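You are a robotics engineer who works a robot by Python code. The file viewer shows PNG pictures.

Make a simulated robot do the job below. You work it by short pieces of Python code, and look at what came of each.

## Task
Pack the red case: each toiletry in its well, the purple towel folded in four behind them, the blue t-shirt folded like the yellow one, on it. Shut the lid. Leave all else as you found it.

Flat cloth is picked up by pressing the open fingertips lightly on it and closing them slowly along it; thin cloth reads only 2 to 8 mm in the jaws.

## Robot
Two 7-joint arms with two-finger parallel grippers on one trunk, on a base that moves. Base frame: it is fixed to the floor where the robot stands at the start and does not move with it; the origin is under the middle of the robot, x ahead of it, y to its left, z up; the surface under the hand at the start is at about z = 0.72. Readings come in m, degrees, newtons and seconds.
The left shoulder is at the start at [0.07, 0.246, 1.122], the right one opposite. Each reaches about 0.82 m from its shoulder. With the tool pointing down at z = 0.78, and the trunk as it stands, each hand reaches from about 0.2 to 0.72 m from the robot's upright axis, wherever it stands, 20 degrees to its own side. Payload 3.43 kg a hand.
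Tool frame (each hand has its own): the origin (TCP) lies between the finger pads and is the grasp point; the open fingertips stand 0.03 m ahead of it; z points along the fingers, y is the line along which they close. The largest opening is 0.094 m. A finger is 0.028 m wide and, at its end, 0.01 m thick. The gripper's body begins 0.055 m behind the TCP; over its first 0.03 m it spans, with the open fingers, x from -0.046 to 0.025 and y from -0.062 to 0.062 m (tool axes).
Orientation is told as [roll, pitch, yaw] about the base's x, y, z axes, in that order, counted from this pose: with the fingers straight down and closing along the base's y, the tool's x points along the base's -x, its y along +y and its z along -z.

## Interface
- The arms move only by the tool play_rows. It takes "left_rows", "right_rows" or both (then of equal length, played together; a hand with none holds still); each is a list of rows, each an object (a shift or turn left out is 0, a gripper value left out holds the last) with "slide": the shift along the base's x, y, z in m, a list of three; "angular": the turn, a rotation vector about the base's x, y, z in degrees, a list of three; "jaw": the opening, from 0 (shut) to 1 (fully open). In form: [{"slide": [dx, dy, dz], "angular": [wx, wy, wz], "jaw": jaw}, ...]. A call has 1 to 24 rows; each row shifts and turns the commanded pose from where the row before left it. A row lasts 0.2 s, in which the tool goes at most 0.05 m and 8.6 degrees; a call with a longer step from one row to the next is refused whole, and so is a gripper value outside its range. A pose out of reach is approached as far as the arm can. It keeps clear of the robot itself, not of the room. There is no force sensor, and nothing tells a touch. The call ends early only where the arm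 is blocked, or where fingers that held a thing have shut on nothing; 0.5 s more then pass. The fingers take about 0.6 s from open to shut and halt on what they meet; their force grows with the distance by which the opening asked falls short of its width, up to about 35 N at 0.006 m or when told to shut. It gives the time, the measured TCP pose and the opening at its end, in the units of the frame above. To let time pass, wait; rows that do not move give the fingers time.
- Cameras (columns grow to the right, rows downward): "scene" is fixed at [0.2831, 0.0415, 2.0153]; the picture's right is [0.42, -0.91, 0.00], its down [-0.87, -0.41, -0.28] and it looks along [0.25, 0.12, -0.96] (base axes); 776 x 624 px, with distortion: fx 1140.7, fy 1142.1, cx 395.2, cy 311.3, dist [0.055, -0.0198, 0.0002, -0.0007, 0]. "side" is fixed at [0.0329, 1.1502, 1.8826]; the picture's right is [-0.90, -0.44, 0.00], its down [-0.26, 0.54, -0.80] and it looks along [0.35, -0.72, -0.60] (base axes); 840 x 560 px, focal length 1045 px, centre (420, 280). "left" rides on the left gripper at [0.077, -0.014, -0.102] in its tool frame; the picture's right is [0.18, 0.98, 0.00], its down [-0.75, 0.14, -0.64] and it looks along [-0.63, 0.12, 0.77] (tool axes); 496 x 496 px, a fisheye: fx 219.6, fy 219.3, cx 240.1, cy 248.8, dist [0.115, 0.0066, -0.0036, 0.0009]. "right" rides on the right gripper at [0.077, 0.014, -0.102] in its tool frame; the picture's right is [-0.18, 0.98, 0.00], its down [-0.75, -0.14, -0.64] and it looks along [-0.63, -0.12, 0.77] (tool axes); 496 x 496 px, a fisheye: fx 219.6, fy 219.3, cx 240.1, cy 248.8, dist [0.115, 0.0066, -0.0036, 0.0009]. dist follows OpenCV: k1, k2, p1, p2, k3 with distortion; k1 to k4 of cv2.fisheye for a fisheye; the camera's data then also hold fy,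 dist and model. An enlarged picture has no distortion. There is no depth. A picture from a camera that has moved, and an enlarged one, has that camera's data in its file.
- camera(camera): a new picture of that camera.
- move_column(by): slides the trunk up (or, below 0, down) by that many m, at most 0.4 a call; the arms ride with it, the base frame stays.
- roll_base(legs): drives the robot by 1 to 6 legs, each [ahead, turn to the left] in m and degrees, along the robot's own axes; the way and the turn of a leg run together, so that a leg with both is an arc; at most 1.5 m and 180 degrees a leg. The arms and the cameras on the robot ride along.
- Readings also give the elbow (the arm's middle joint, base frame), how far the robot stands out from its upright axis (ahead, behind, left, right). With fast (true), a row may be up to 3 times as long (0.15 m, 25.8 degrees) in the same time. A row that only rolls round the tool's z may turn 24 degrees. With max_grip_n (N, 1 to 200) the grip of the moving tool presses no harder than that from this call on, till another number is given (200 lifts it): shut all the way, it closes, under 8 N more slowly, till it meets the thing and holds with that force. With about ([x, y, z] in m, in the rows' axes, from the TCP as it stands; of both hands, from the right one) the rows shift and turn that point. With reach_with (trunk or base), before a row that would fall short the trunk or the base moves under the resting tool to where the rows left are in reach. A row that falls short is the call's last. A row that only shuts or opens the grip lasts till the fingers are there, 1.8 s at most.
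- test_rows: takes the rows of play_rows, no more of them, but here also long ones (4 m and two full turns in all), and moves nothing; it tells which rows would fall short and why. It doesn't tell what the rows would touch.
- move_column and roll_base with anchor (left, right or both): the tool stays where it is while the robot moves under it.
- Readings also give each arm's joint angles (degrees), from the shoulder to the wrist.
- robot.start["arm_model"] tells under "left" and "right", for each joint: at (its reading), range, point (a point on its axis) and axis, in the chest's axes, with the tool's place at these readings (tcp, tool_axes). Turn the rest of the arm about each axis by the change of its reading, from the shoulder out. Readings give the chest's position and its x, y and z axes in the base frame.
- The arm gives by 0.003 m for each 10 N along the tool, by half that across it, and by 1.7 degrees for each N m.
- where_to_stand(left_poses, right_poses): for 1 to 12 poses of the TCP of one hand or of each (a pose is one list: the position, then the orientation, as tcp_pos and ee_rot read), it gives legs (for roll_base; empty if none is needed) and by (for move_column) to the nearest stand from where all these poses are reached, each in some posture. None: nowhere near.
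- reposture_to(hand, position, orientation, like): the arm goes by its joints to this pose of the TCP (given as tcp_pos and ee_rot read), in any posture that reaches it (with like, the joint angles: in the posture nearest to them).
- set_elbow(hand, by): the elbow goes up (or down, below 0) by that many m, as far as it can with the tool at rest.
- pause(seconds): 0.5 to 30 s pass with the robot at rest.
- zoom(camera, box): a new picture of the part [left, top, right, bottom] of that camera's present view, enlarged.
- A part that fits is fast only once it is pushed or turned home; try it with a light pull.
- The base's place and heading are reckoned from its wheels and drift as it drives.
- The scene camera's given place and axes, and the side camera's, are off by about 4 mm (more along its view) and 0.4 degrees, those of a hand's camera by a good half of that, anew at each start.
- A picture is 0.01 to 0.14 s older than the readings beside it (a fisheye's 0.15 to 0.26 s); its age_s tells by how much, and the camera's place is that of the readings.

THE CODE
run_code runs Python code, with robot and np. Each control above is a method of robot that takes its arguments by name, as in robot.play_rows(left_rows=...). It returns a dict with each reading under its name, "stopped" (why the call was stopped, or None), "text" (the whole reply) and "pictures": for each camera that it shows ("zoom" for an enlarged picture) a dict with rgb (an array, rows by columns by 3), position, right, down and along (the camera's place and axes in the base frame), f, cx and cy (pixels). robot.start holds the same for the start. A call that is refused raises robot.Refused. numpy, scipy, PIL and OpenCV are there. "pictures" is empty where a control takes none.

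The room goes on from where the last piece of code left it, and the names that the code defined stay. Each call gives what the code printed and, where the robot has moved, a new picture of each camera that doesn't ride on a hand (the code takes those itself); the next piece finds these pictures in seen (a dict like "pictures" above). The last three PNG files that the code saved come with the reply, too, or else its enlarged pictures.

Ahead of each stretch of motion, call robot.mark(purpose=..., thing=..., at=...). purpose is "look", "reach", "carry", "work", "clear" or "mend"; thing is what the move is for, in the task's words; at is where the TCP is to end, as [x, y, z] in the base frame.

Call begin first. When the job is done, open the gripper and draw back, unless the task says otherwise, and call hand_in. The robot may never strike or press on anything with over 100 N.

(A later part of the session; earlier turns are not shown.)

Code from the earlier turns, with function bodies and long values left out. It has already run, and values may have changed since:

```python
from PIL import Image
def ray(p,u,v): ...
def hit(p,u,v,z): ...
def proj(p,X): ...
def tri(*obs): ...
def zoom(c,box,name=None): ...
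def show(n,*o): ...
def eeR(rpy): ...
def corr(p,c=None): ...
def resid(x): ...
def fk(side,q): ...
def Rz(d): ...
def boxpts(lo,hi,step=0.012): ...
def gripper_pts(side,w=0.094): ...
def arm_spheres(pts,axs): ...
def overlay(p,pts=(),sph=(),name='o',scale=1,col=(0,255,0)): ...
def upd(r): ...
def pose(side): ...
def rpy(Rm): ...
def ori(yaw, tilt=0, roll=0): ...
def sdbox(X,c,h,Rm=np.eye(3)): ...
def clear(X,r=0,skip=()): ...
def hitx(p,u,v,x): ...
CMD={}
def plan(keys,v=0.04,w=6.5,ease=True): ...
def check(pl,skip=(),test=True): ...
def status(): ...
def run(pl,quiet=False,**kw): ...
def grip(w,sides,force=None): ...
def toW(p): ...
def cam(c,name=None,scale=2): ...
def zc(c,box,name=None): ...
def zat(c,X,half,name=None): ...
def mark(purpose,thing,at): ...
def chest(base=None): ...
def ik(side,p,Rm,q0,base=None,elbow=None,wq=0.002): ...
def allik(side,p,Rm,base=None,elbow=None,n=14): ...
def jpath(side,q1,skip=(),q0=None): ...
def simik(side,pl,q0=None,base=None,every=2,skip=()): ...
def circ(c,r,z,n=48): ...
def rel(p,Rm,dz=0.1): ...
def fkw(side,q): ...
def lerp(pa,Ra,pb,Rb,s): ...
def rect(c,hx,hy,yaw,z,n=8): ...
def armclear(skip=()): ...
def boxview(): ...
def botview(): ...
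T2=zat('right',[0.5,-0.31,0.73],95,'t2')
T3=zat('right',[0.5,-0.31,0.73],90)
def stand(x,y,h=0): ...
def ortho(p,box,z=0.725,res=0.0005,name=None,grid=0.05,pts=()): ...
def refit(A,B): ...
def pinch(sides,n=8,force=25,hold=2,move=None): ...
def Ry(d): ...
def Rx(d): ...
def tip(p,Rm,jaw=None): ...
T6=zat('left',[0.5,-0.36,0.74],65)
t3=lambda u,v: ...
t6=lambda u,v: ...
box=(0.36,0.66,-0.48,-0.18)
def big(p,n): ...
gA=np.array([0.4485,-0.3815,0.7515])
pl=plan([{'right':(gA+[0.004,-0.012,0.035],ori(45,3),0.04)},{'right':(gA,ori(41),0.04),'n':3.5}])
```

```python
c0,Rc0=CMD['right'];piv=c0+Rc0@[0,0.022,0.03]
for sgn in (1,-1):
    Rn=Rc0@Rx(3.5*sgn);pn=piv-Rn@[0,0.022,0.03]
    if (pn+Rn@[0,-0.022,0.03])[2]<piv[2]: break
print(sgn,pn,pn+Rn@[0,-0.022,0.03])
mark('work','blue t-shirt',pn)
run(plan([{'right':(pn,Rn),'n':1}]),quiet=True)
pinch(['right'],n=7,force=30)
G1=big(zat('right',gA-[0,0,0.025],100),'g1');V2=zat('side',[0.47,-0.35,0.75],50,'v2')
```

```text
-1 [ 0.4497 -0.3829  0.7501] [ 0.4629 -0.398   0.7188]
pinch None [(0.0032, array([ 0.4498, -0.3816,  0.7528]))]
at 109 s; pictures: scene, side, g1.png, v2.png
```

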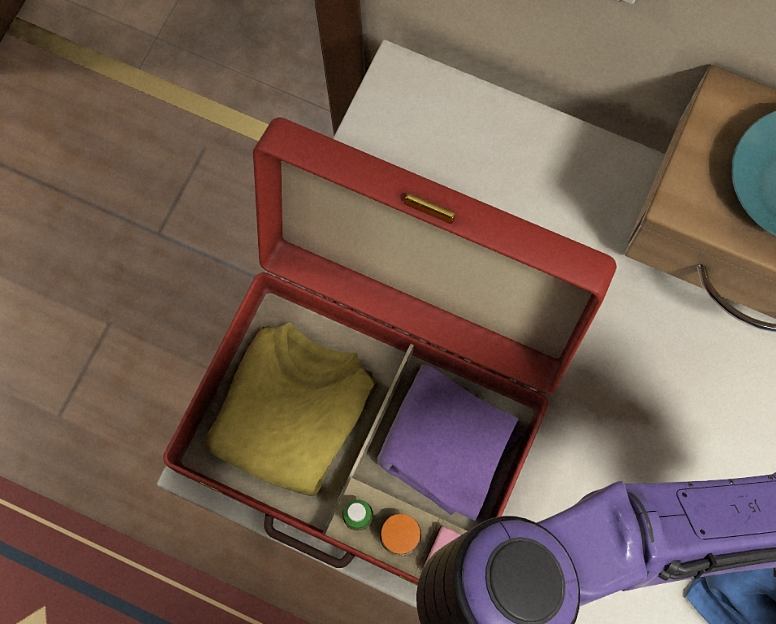

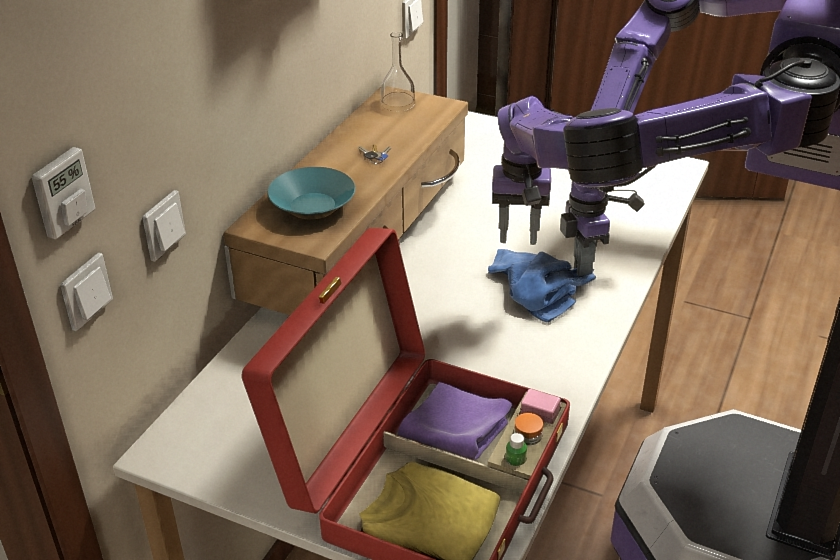

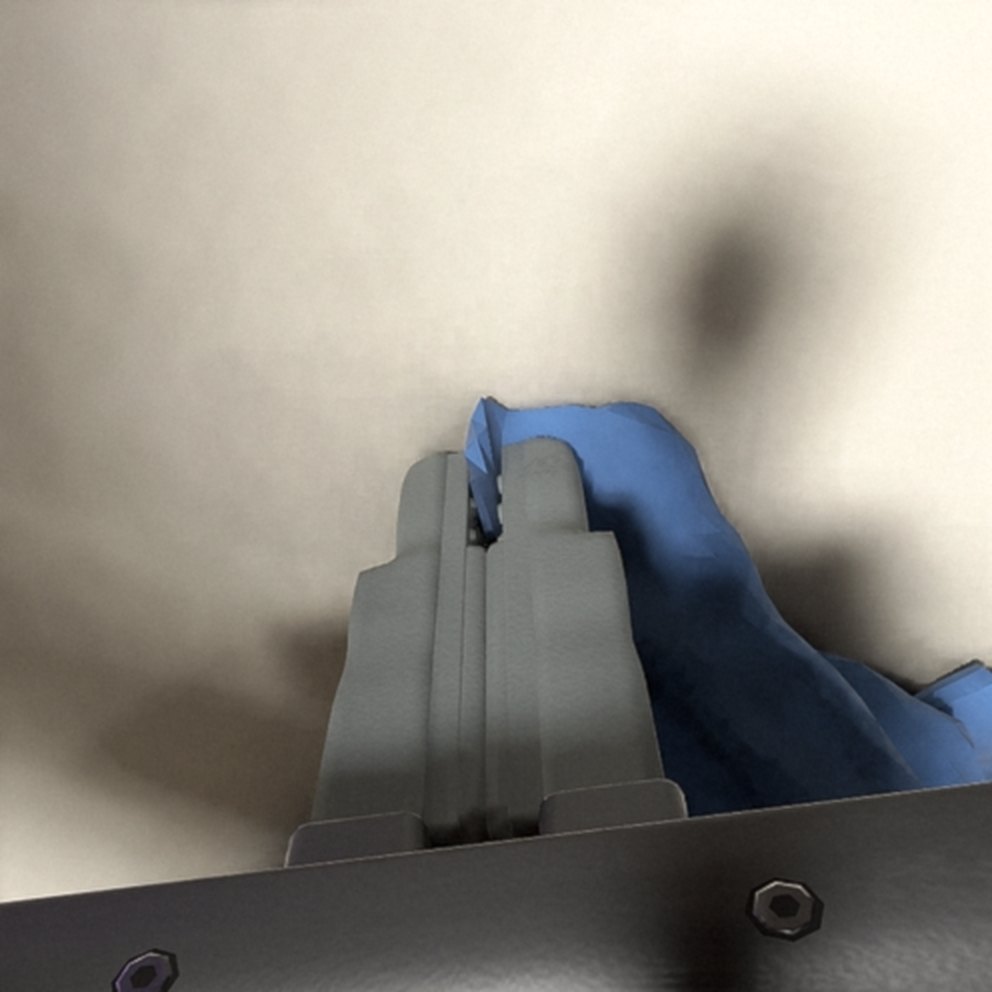

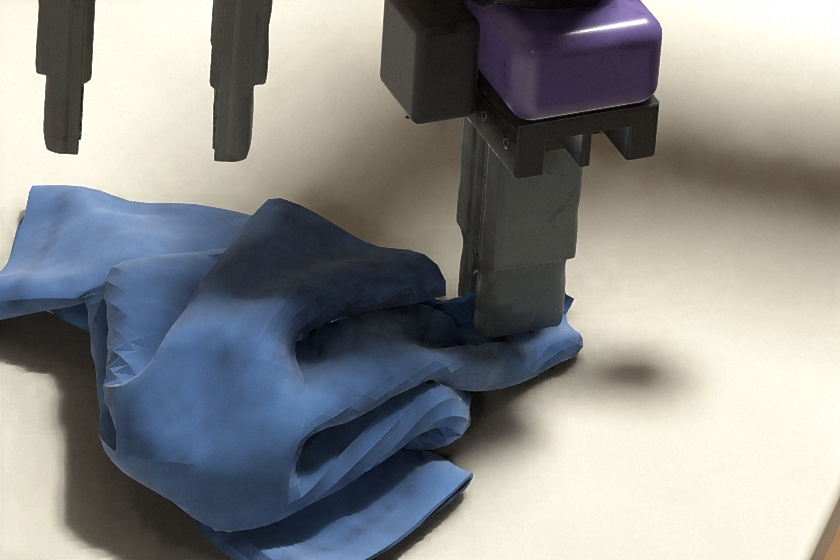

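```python
mark('work','blue t-shirt',[0.48,-0.52,0.92])
pl=plan([{'right':([0.45,-0.395,0.79],ori(48)),'v':0.02},{'right':([0.48,-0.52,0.92],ori(88))}],v=0.025);check(pl);run(pl)
G4=big(cam('left'),'g4');G1=big(cam('right'),'g1');V2=zat('side',[0.49,-0.40,0.79],80,'v2')
```

```text
right N 10 min clear (-0.0005, 'table', 0)
every row is in reach
right err [-0.0002  0.0009  0.0003] ang 0.26 w 0.003
left [ 0.5304 -0.2398  0.8901] [ -0.2   0.1 -69.9] w 0.0397 elbow [0.323, -0.006, 1.212] q [90.4, 51.7, 66.2, 106.8, -74.0, -80.0, 9.8]
right [ 0.4798 -0.5191  0.9203] [-0.1  0.1 87.8] w 0.003 elbow [0.388, -0.802, 1.284] q [106.5, 23.5, 54.4, 110.1, -65.6, -68.4, 10.8]
t 111.6 base [0.0522, -0.4622, -0.3] chest [0.0504, -0.4614, 1.2225]
at 113 s; pictures: scene, side, g4.png, g1.png, v2.png
```

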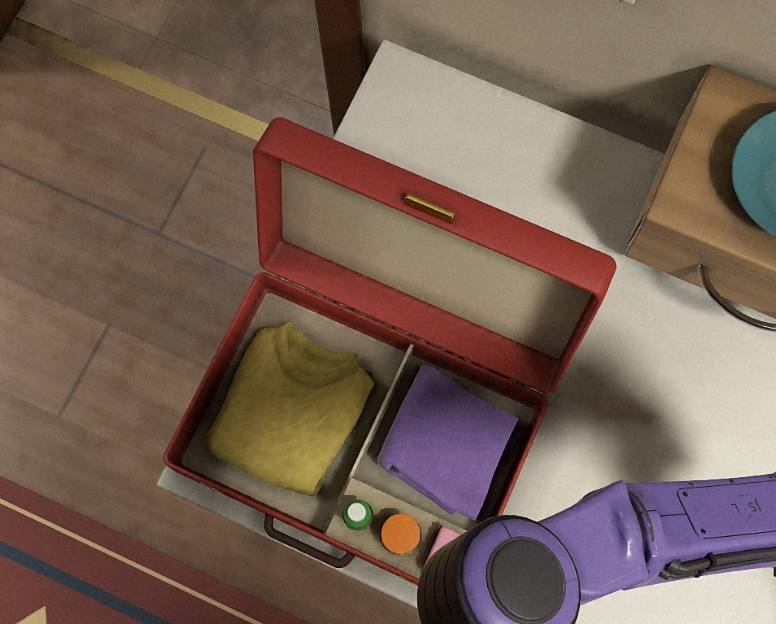

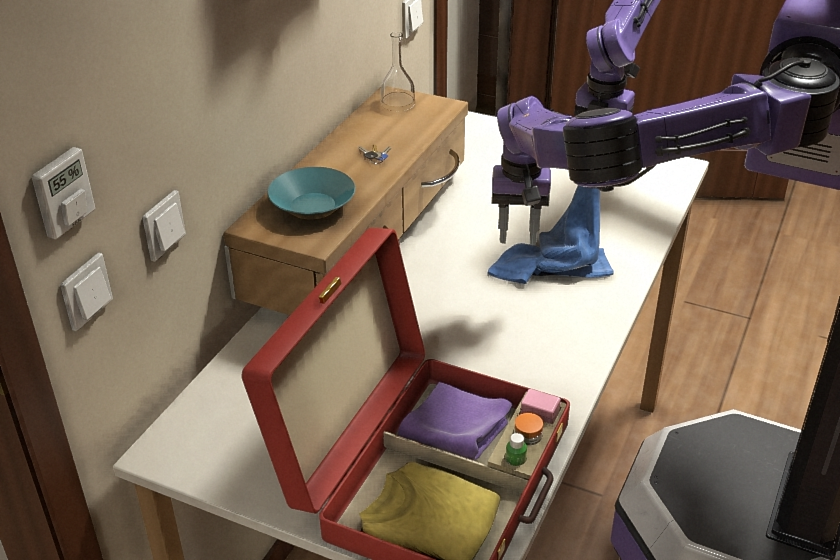

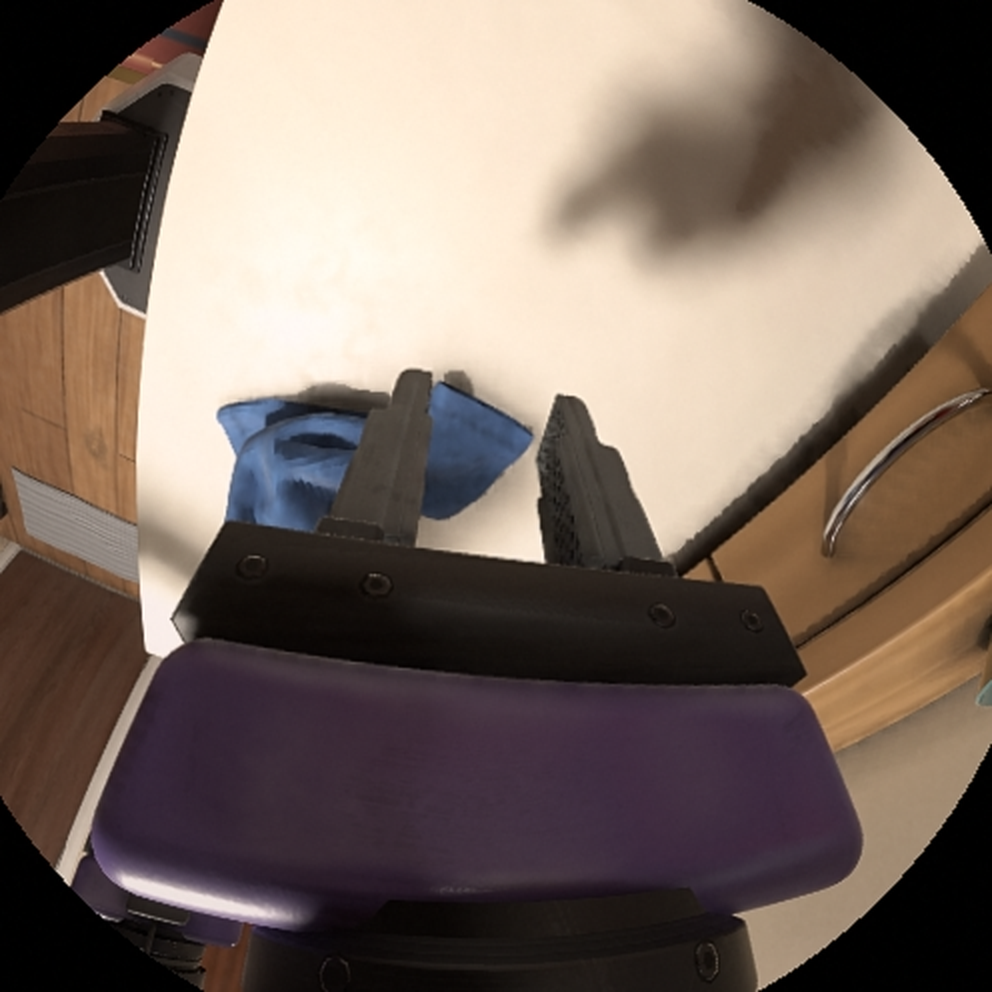

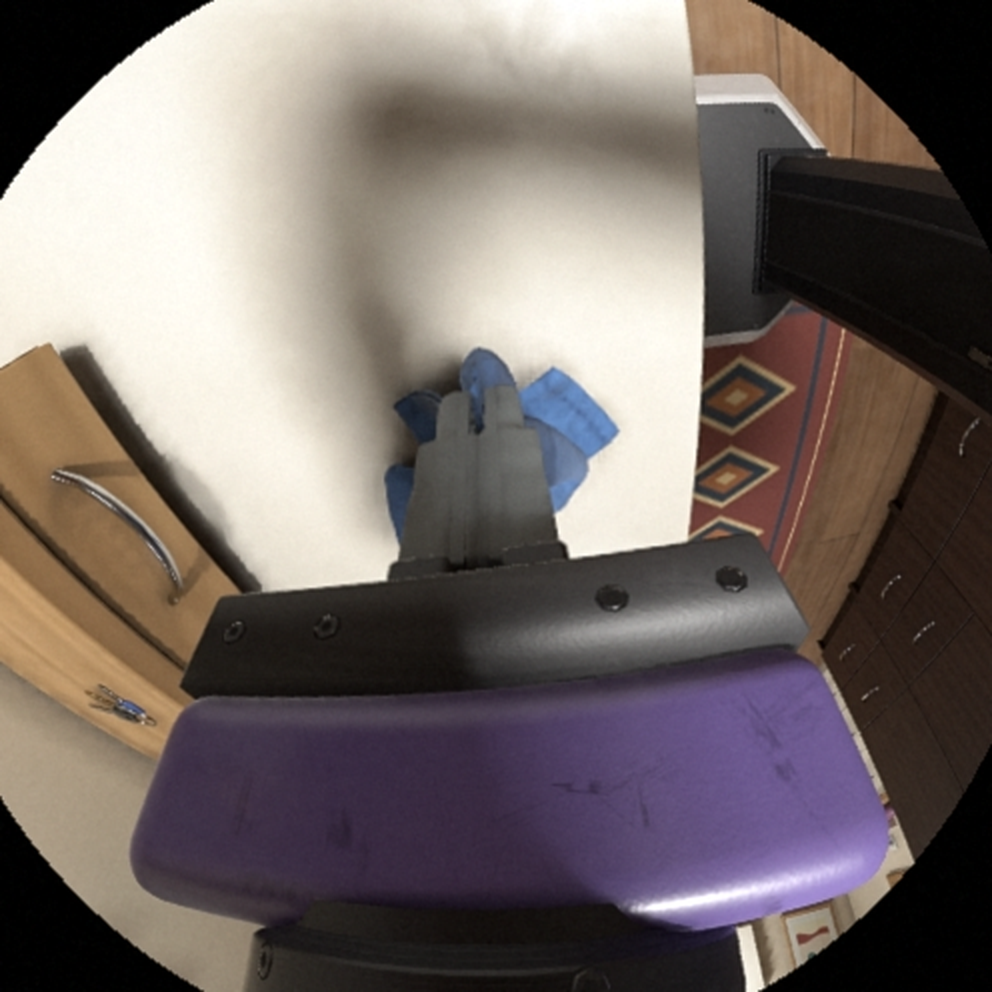

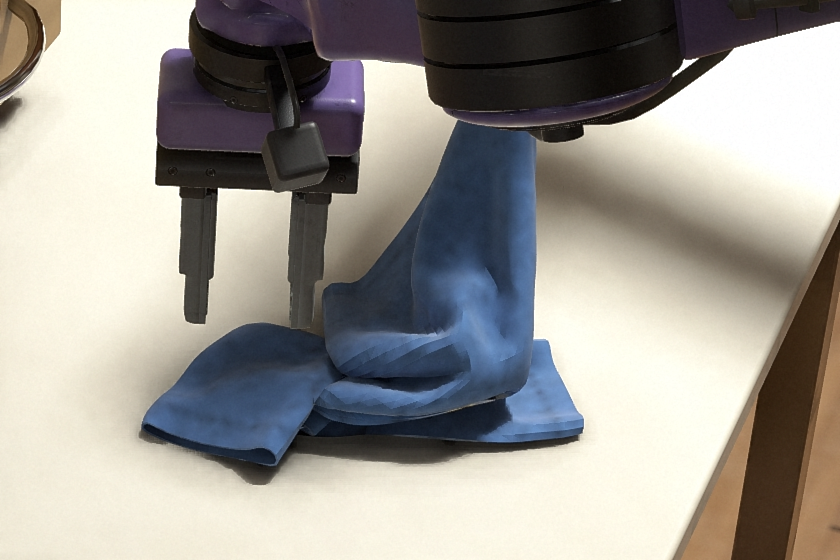

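```python
G2=big(zc('right',[180,160,320,300]),'g2');G3=big(zc('left',[100,160,280,340]),'g3');V3=zc('side',[520,200,620,285],'v3')
print([hit(G1,394/2,406/2,z) for z in (0.725,0.75)])
```

```text
[array([ 0.5639, -0.4563,  0.725 ]), array([ 0.5555, -0.468 ,  0.75  ])]
at 117 s; pictures: g2.png, g3.png, v3.png
```

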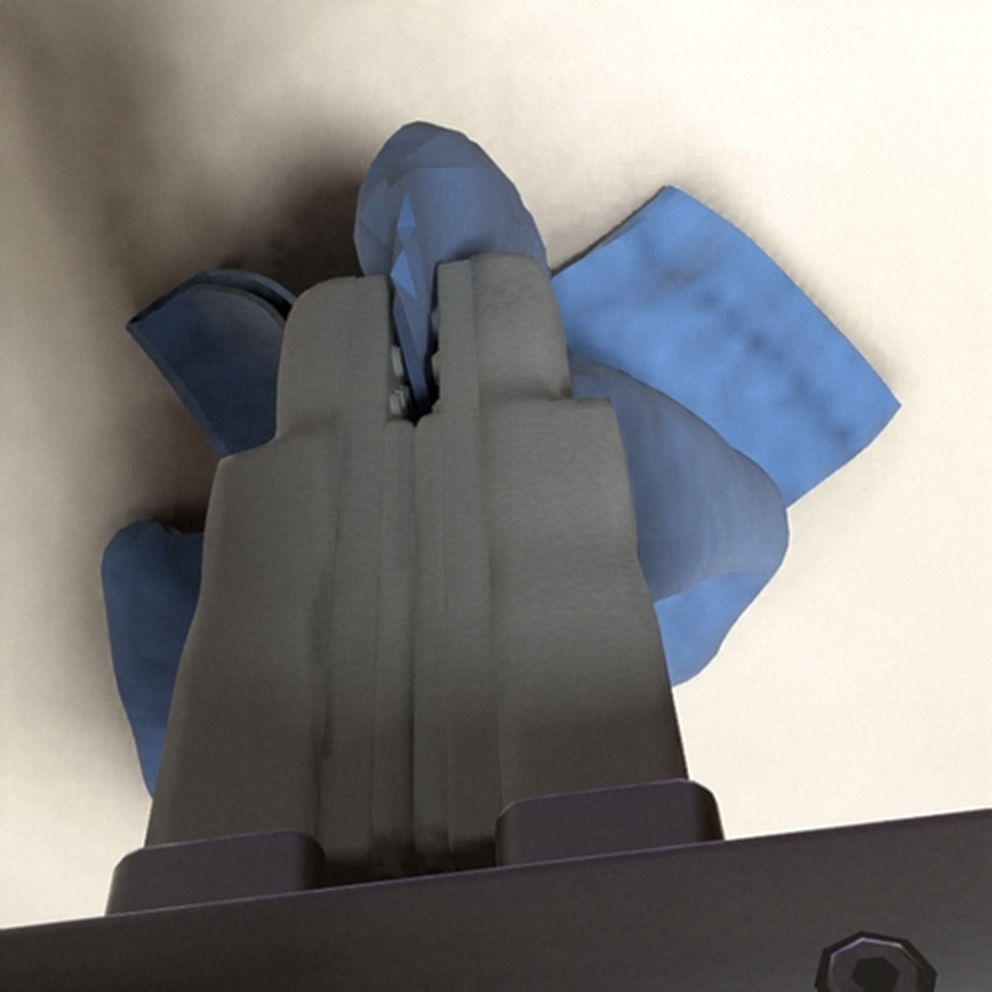

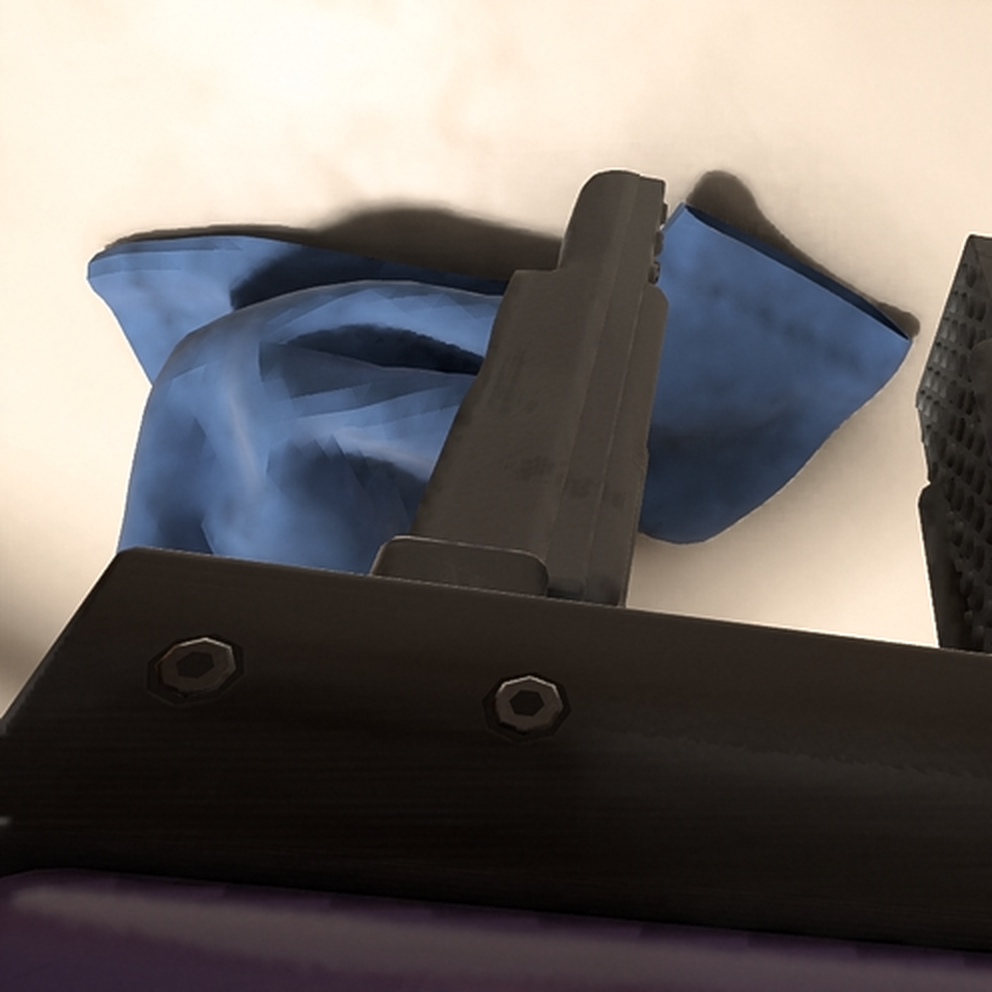

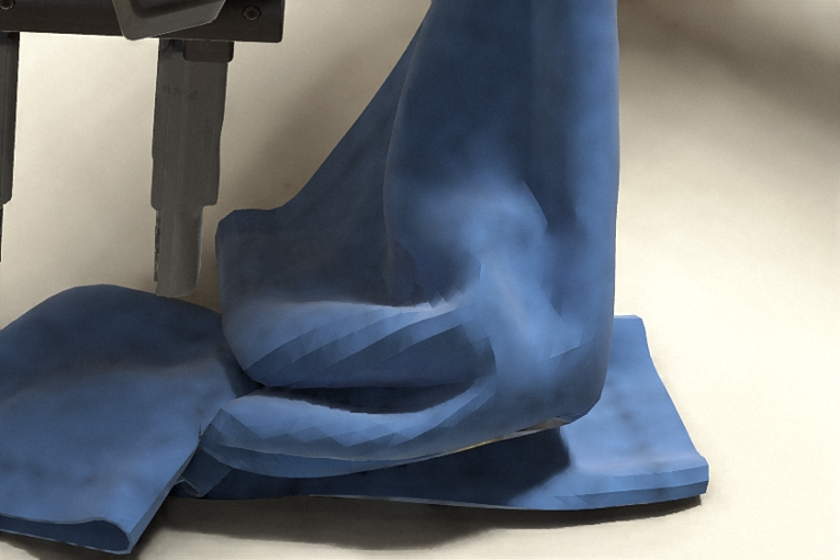

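```python
B=show('B',(G2,127/2,325/2),(V3,230,211))
mark('reach','blue t-shirt',[0.55,-0.46,0.752])
pl=plan([{'right':([0.445,-0.585,0.86],ori(75)),'left':([0.545,-0.33,0.88],ori(-100),0.045)},{'right':([0.415,-0.635,0.775],ori(62)),'left':([0.56,-0.43,0.86],ori(-125),0.045)}],v=0.028);check(pl);run(pl)
G4=big(cam('left'),'g4');G1=big(cam('right'),'g1');V2=zat('side',[0.49,-0.48,0.75],70,'v2')
```

```text
B [ 0.5611 -0.4595  0.7319] [0.0011, 0.0011]
left N 9 min clear (0.11, 'table', 9)
right N 9 min clear (0.025, 'table', 9)
every row is in reach
left err [-0.0006 -0.0007  0.0006] ang 0.14 w 0.0458
right err [-0.0002  0.0007 -0.    ] ang 0.19 w 0.003
left [ 0.5594 -0.4307  0.8606] [   0.1    0.1 -125. ] w 0.0458 elbow [0.402, -0.159, 1.172] q [81.6, 17.0, 72.4, 82.6, -72.4, -82.0, -33.0]
right [ 0.4148 -0.6343  0.775 ] [ 0.   0.  62.2] w 0.003 elbow [0.363, -0.866, 1.212] q [93.0, 36.4, 38.2, 114.8, -100.1, -51.8, 38.2]
t 119.5 base [0.0522, -0.4622, -0.3] chest [0.0504, -0.4616, 1.2223]
at 120 s; pictures: scene, side, g4.png, g1.png, v2.png
```

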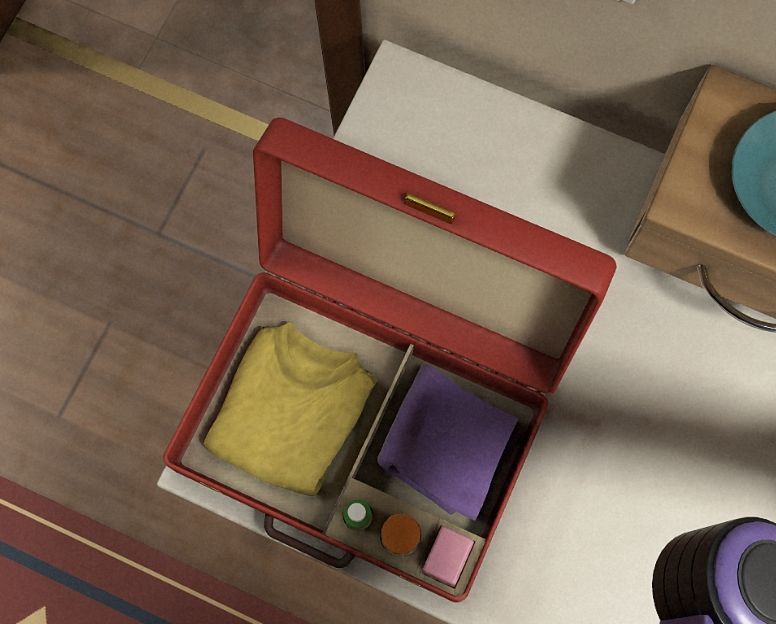

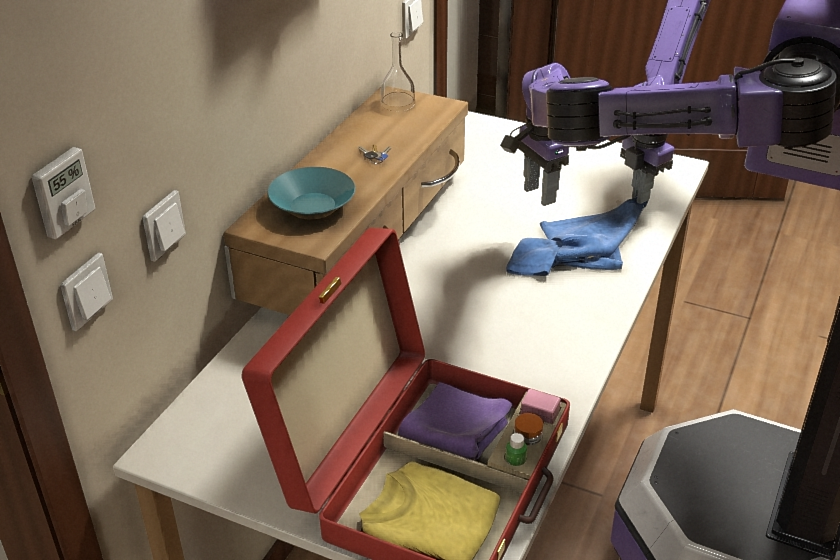

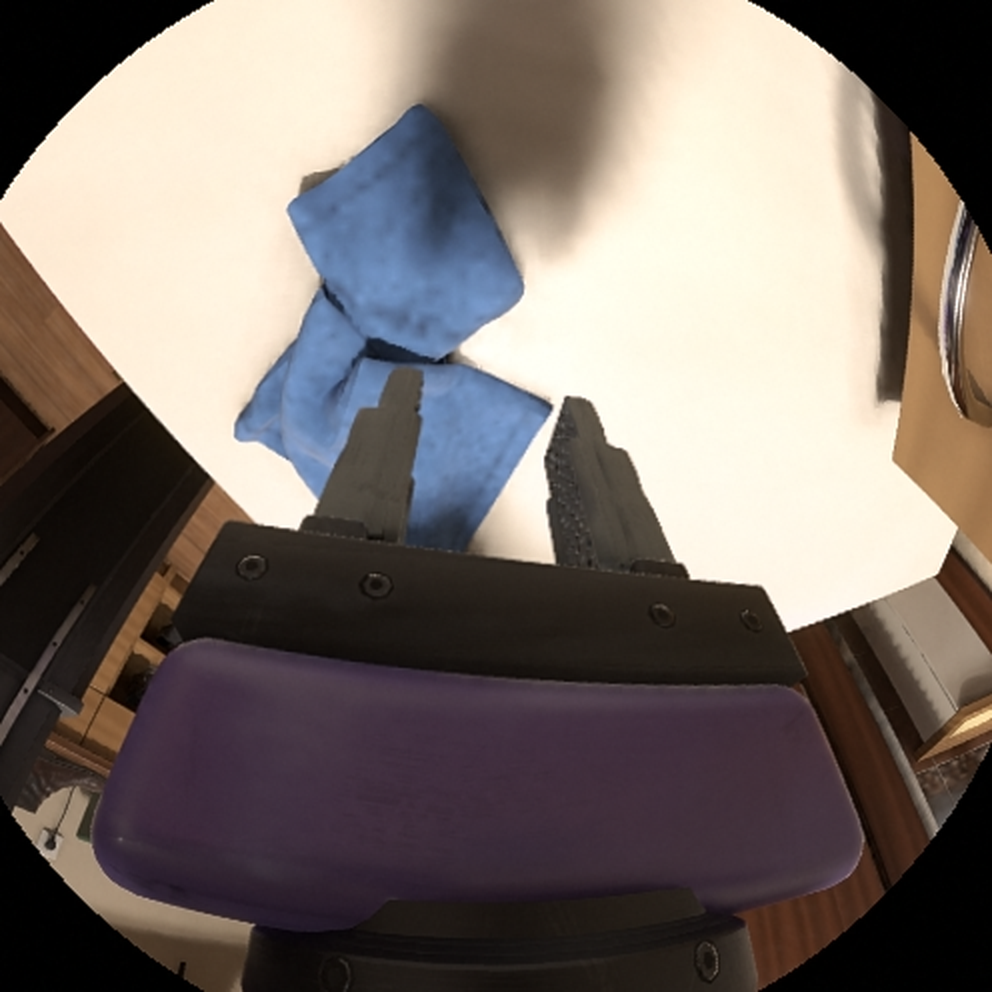

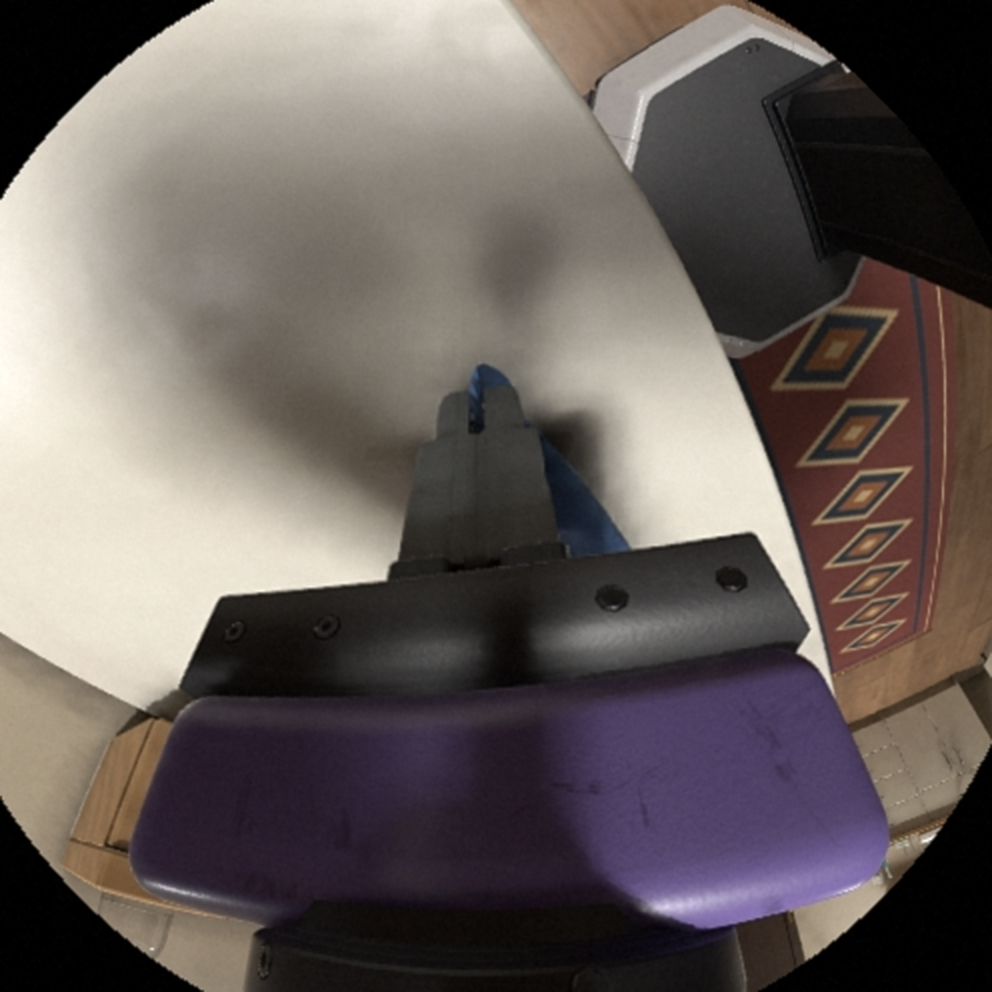

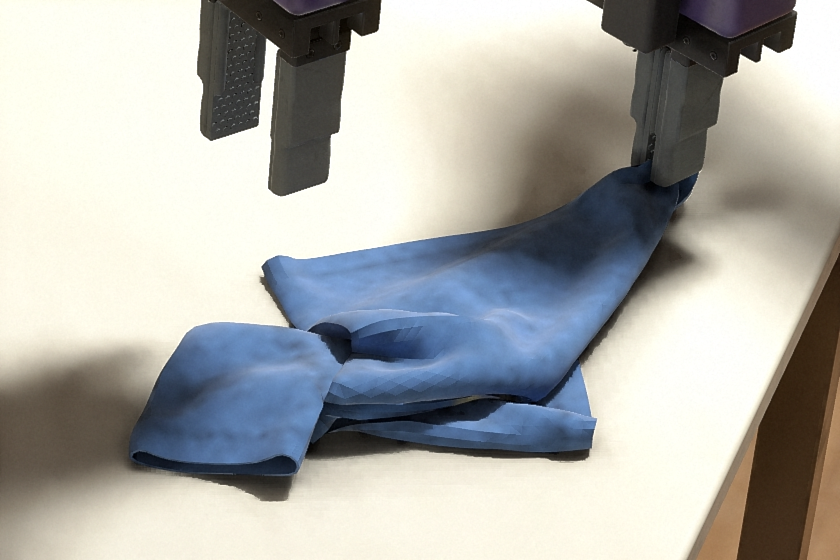

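```python
B=show('B',(G4,553/2,405/2),(V2,266,260))
G5=zat('left',[0.53,-0.49,0.73],75)
box=(0.43,0.63,-0.60,-0.40)
Image.fromarray(np.hstack([ortho(G5,box,z=0.728,res=0.0003,grid=0.025),ortho(V2,box,z=0.728,res=0.0003,grid=0.025)])).save('o1.png')
```

```text
B [ 0.5746 -0.4903  0.7315] [0.0017, 0.0017]
at 120 s; pictures: o1.png
```

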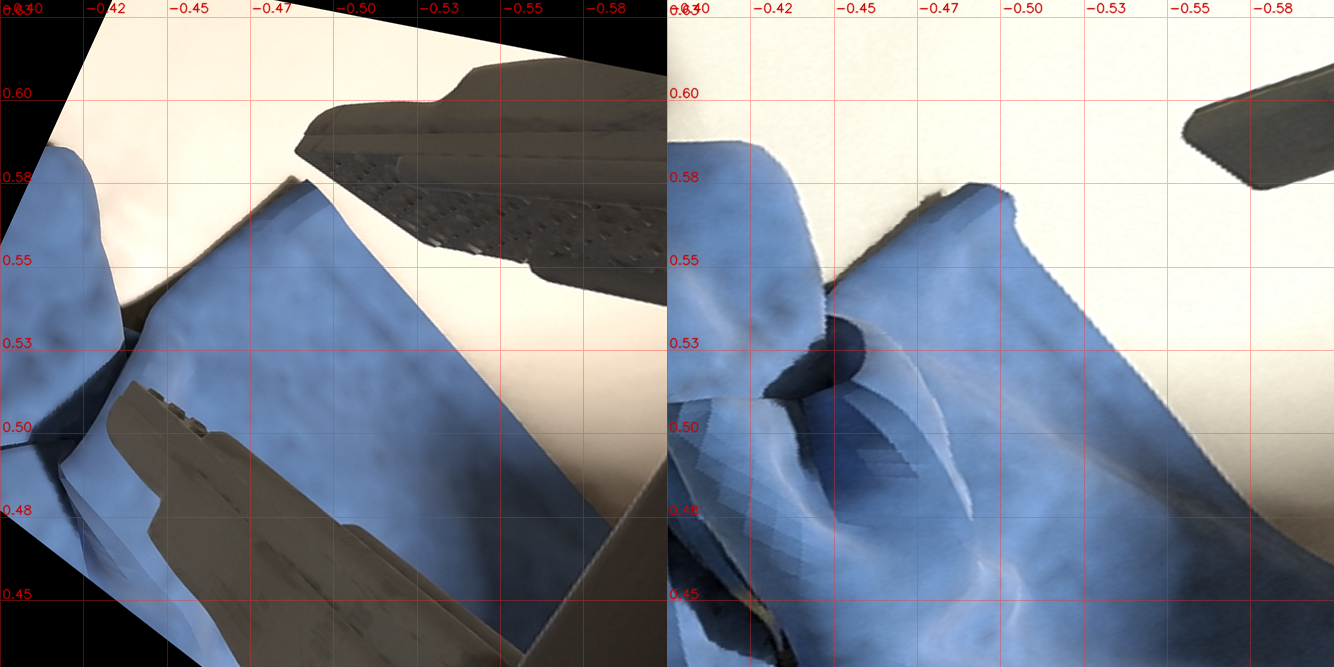

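```python
def lean(Rm,side,deg):
    # lowers the finger on tool side (+1/-1) of y
    for sgn in (1,-1):
        Rn=Rm@Rx(deg*sgn)
        if (Rn@[0,side,0])[2]<0: return Rn
gB=np.array([0.576,-0.492,0])+0.019*np.array([-0.75,-0.66,0])+0.012*np.array([-0.66,0.75,0]);gB[2]=0.7208
RB=lean(ori(-138.5),1,3)
k=tip(gB,RB,0.035);mark('reach','blue t-shirt',k[0])
pl=plan([{'left':tip(gB+[0,0.004,0.035],RB,0.035)},{'left':k,'n':3.5}]);check(pl);run(pl)
G4=big(zat('left',gB,100),'g4')
mark('work','blue t-shirt',k[0]);pinch(['left'],n=7,force=30)
G5=big(zat('left',gB,100),'g5');V2=zat('side',[0.49,-0.48,0.75],70,'v2')
```

```text
left N 7 min clear (-0.0006, 'table', 7)
every row is in reach
left err [ 0.0003 -0.      0.0007] ang 0.17 w 0.0347
left [ 0.5552 -0.4967  0.7515] [  -3.1   -0.1 -138.4] w 0.0347 elbow [0.38, -0.267, 1.099] q [66.7, -4.5, 70.9, 50.1, -75.7, -77.4, -55.7]
right [ 0.4147 -0.6345  0.7751] [ 0.   0.  62.2] w 0.003 elbow [0.363, -0.866, 1.212] q [93.2, 36.5, 38.2, 114.9, -100.0, -51.9, 38.2]
t 121.2 base [0.0522, -0.4622, -0.3] chest [0.0502, -0.4618, 1.2214]
pinch None [(0.0038, array([ 0.5549, -0.4968,  0.7523]))]
at 125 s; pictures: scene, side, g4.png, g5.png, v2.png
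```

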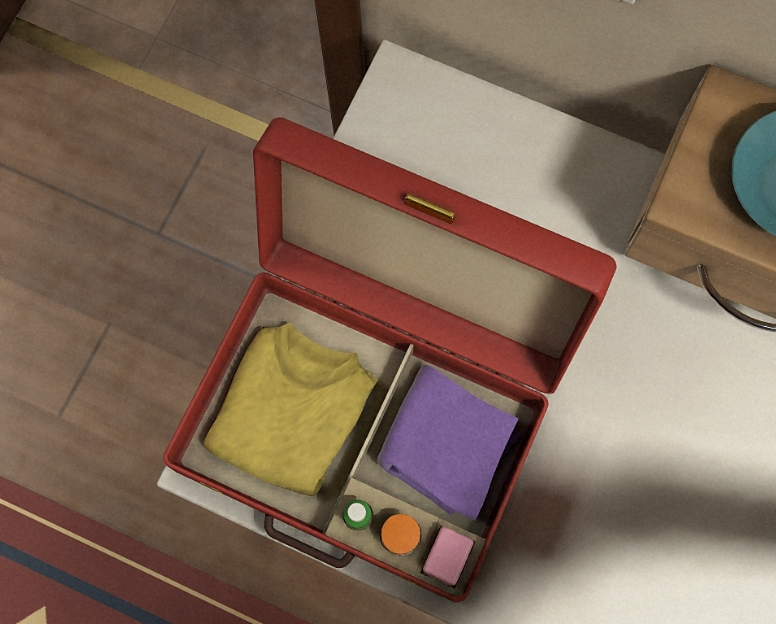

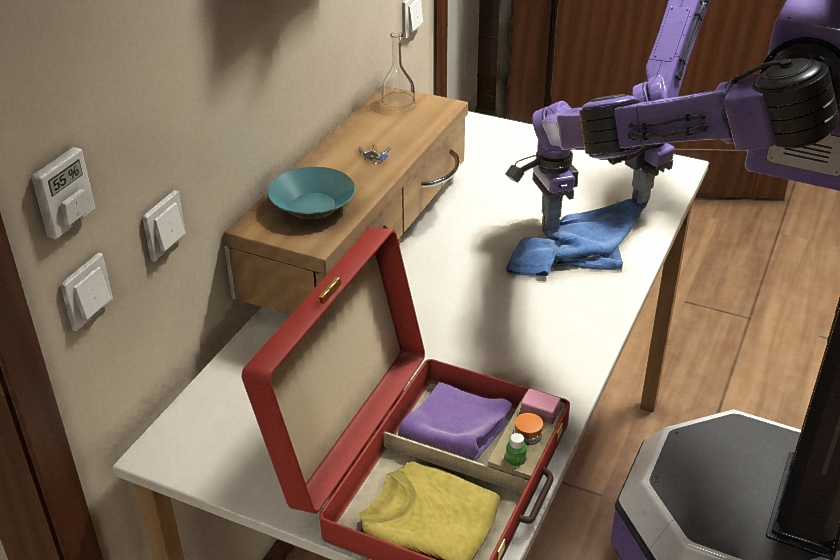

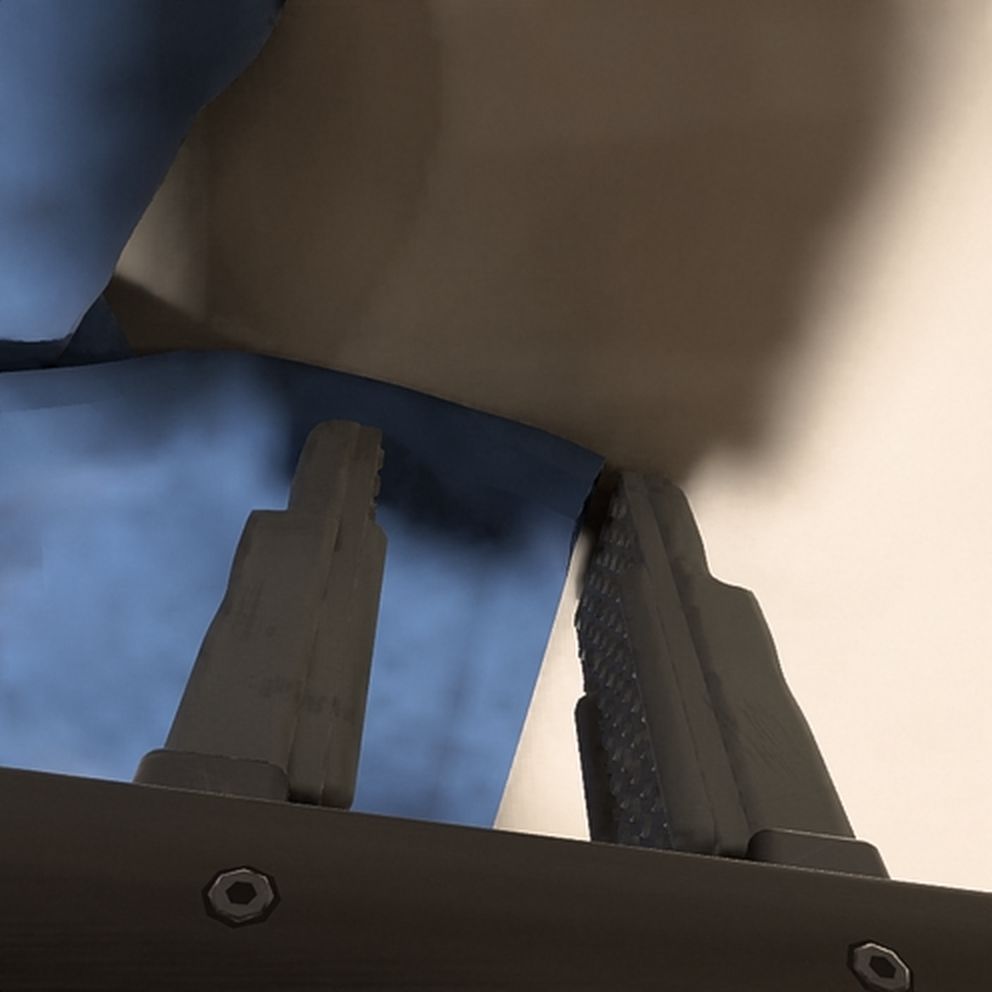

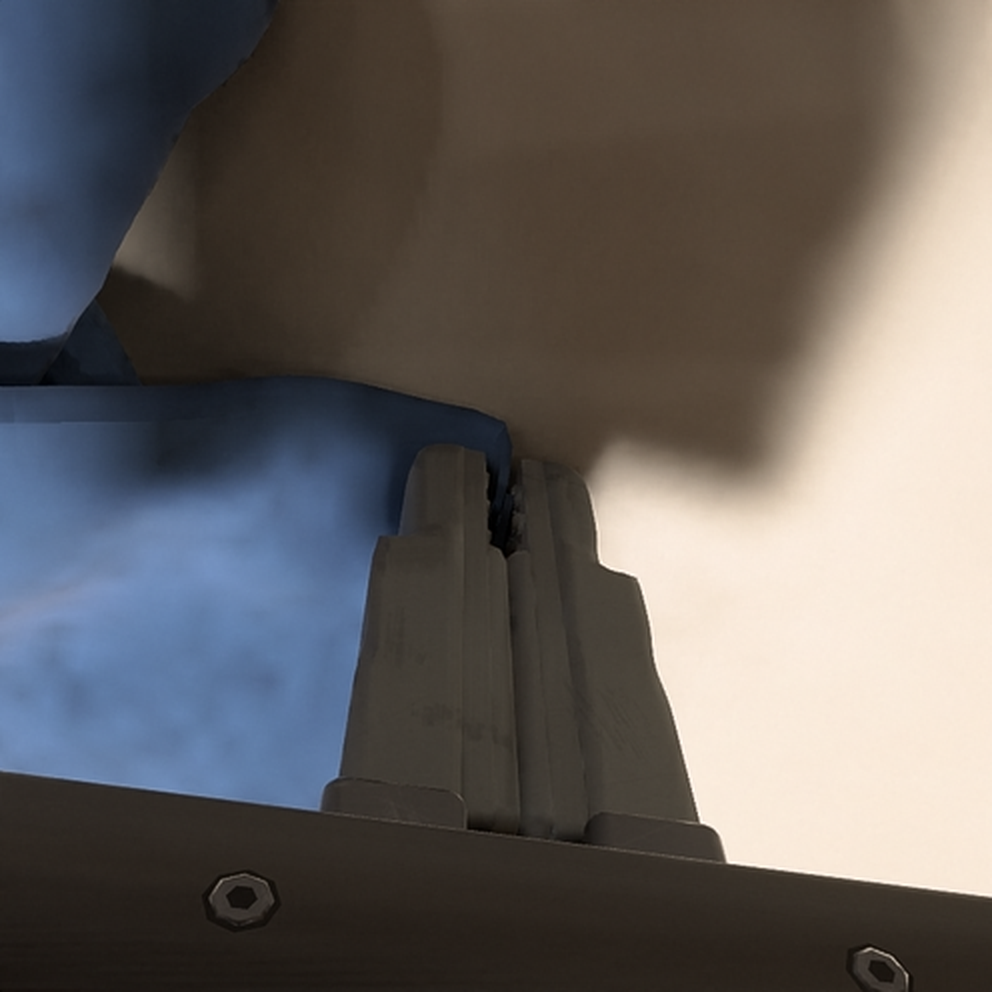

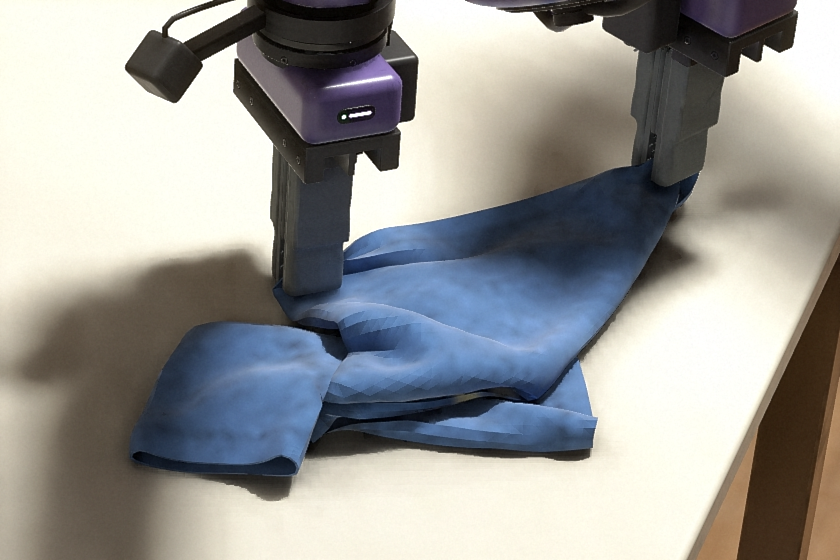

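```python
D=0.197
def pair(c,head,z,D=D,tilt=0):
    # c centre xy; head: direction right->left in degrees (90 = +y); tilt: fingers lean to +normal (ahead)
    u=Rz(head)@[1,0,0];c=np.array([c[0],c[1],z]);Rt=Rz(head-90)@Ry(-tilt)
    return {'left':tip(c+u*D/2,Rt@ori(-90)),'right':tip(c-u*D/2,Rt@ori(90))}
mark('work','blue t-shirt',[0.46,-0.35,1.12])
keys=[{**pair([0.485,-0.555],47,0.785,0.196),'v':0.02},pair([0.48,-0.50],66,0.93),pair([0.465,-0.45],90,1.09)]
pl=plan(keys,v=0.03);check(pl);run(pl)
V2=zat('side',[0.465,-0.45,0.92],125,'v2');G4=big(cam('left'),'g4');G1=big(cam('right'),'g1')
```

```text
left N 15 min clear (0.0003, 'table', 0)
right N 15 min clear (0.025, 'table', 0)
every row is in reach
left err [-0.0003  0.0001  0.0001] ang 0.31 w 0.0037
right err [-0.      0.0003 -0.0001] ang 0.1 w 0.003
left [ 0.4647 -0.3514  1.1201] [  0.2  -0.1 -90.2] w 0.0037 elbow [0.33, -0.045, 1.332] q [119.3, 41.7, 75.3, 119.2, -37.1, -101.6, 15.5]
right [ 0.465  -0.5482  1.1199] [-0.1  0.  90. ] w 0.003 elbow [0.32, -0.858, 1.37] q [129.1, 36.3, 65.4, 117.5, -34.7, -92.1, 8.2]
t 128.2 base [0.0522, -0.4622, -0.3] chest [0.0502, -0.4615, 1.2227]
at 129 s; pictures: scene, side, v2.png, g4.png, g1.png
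```

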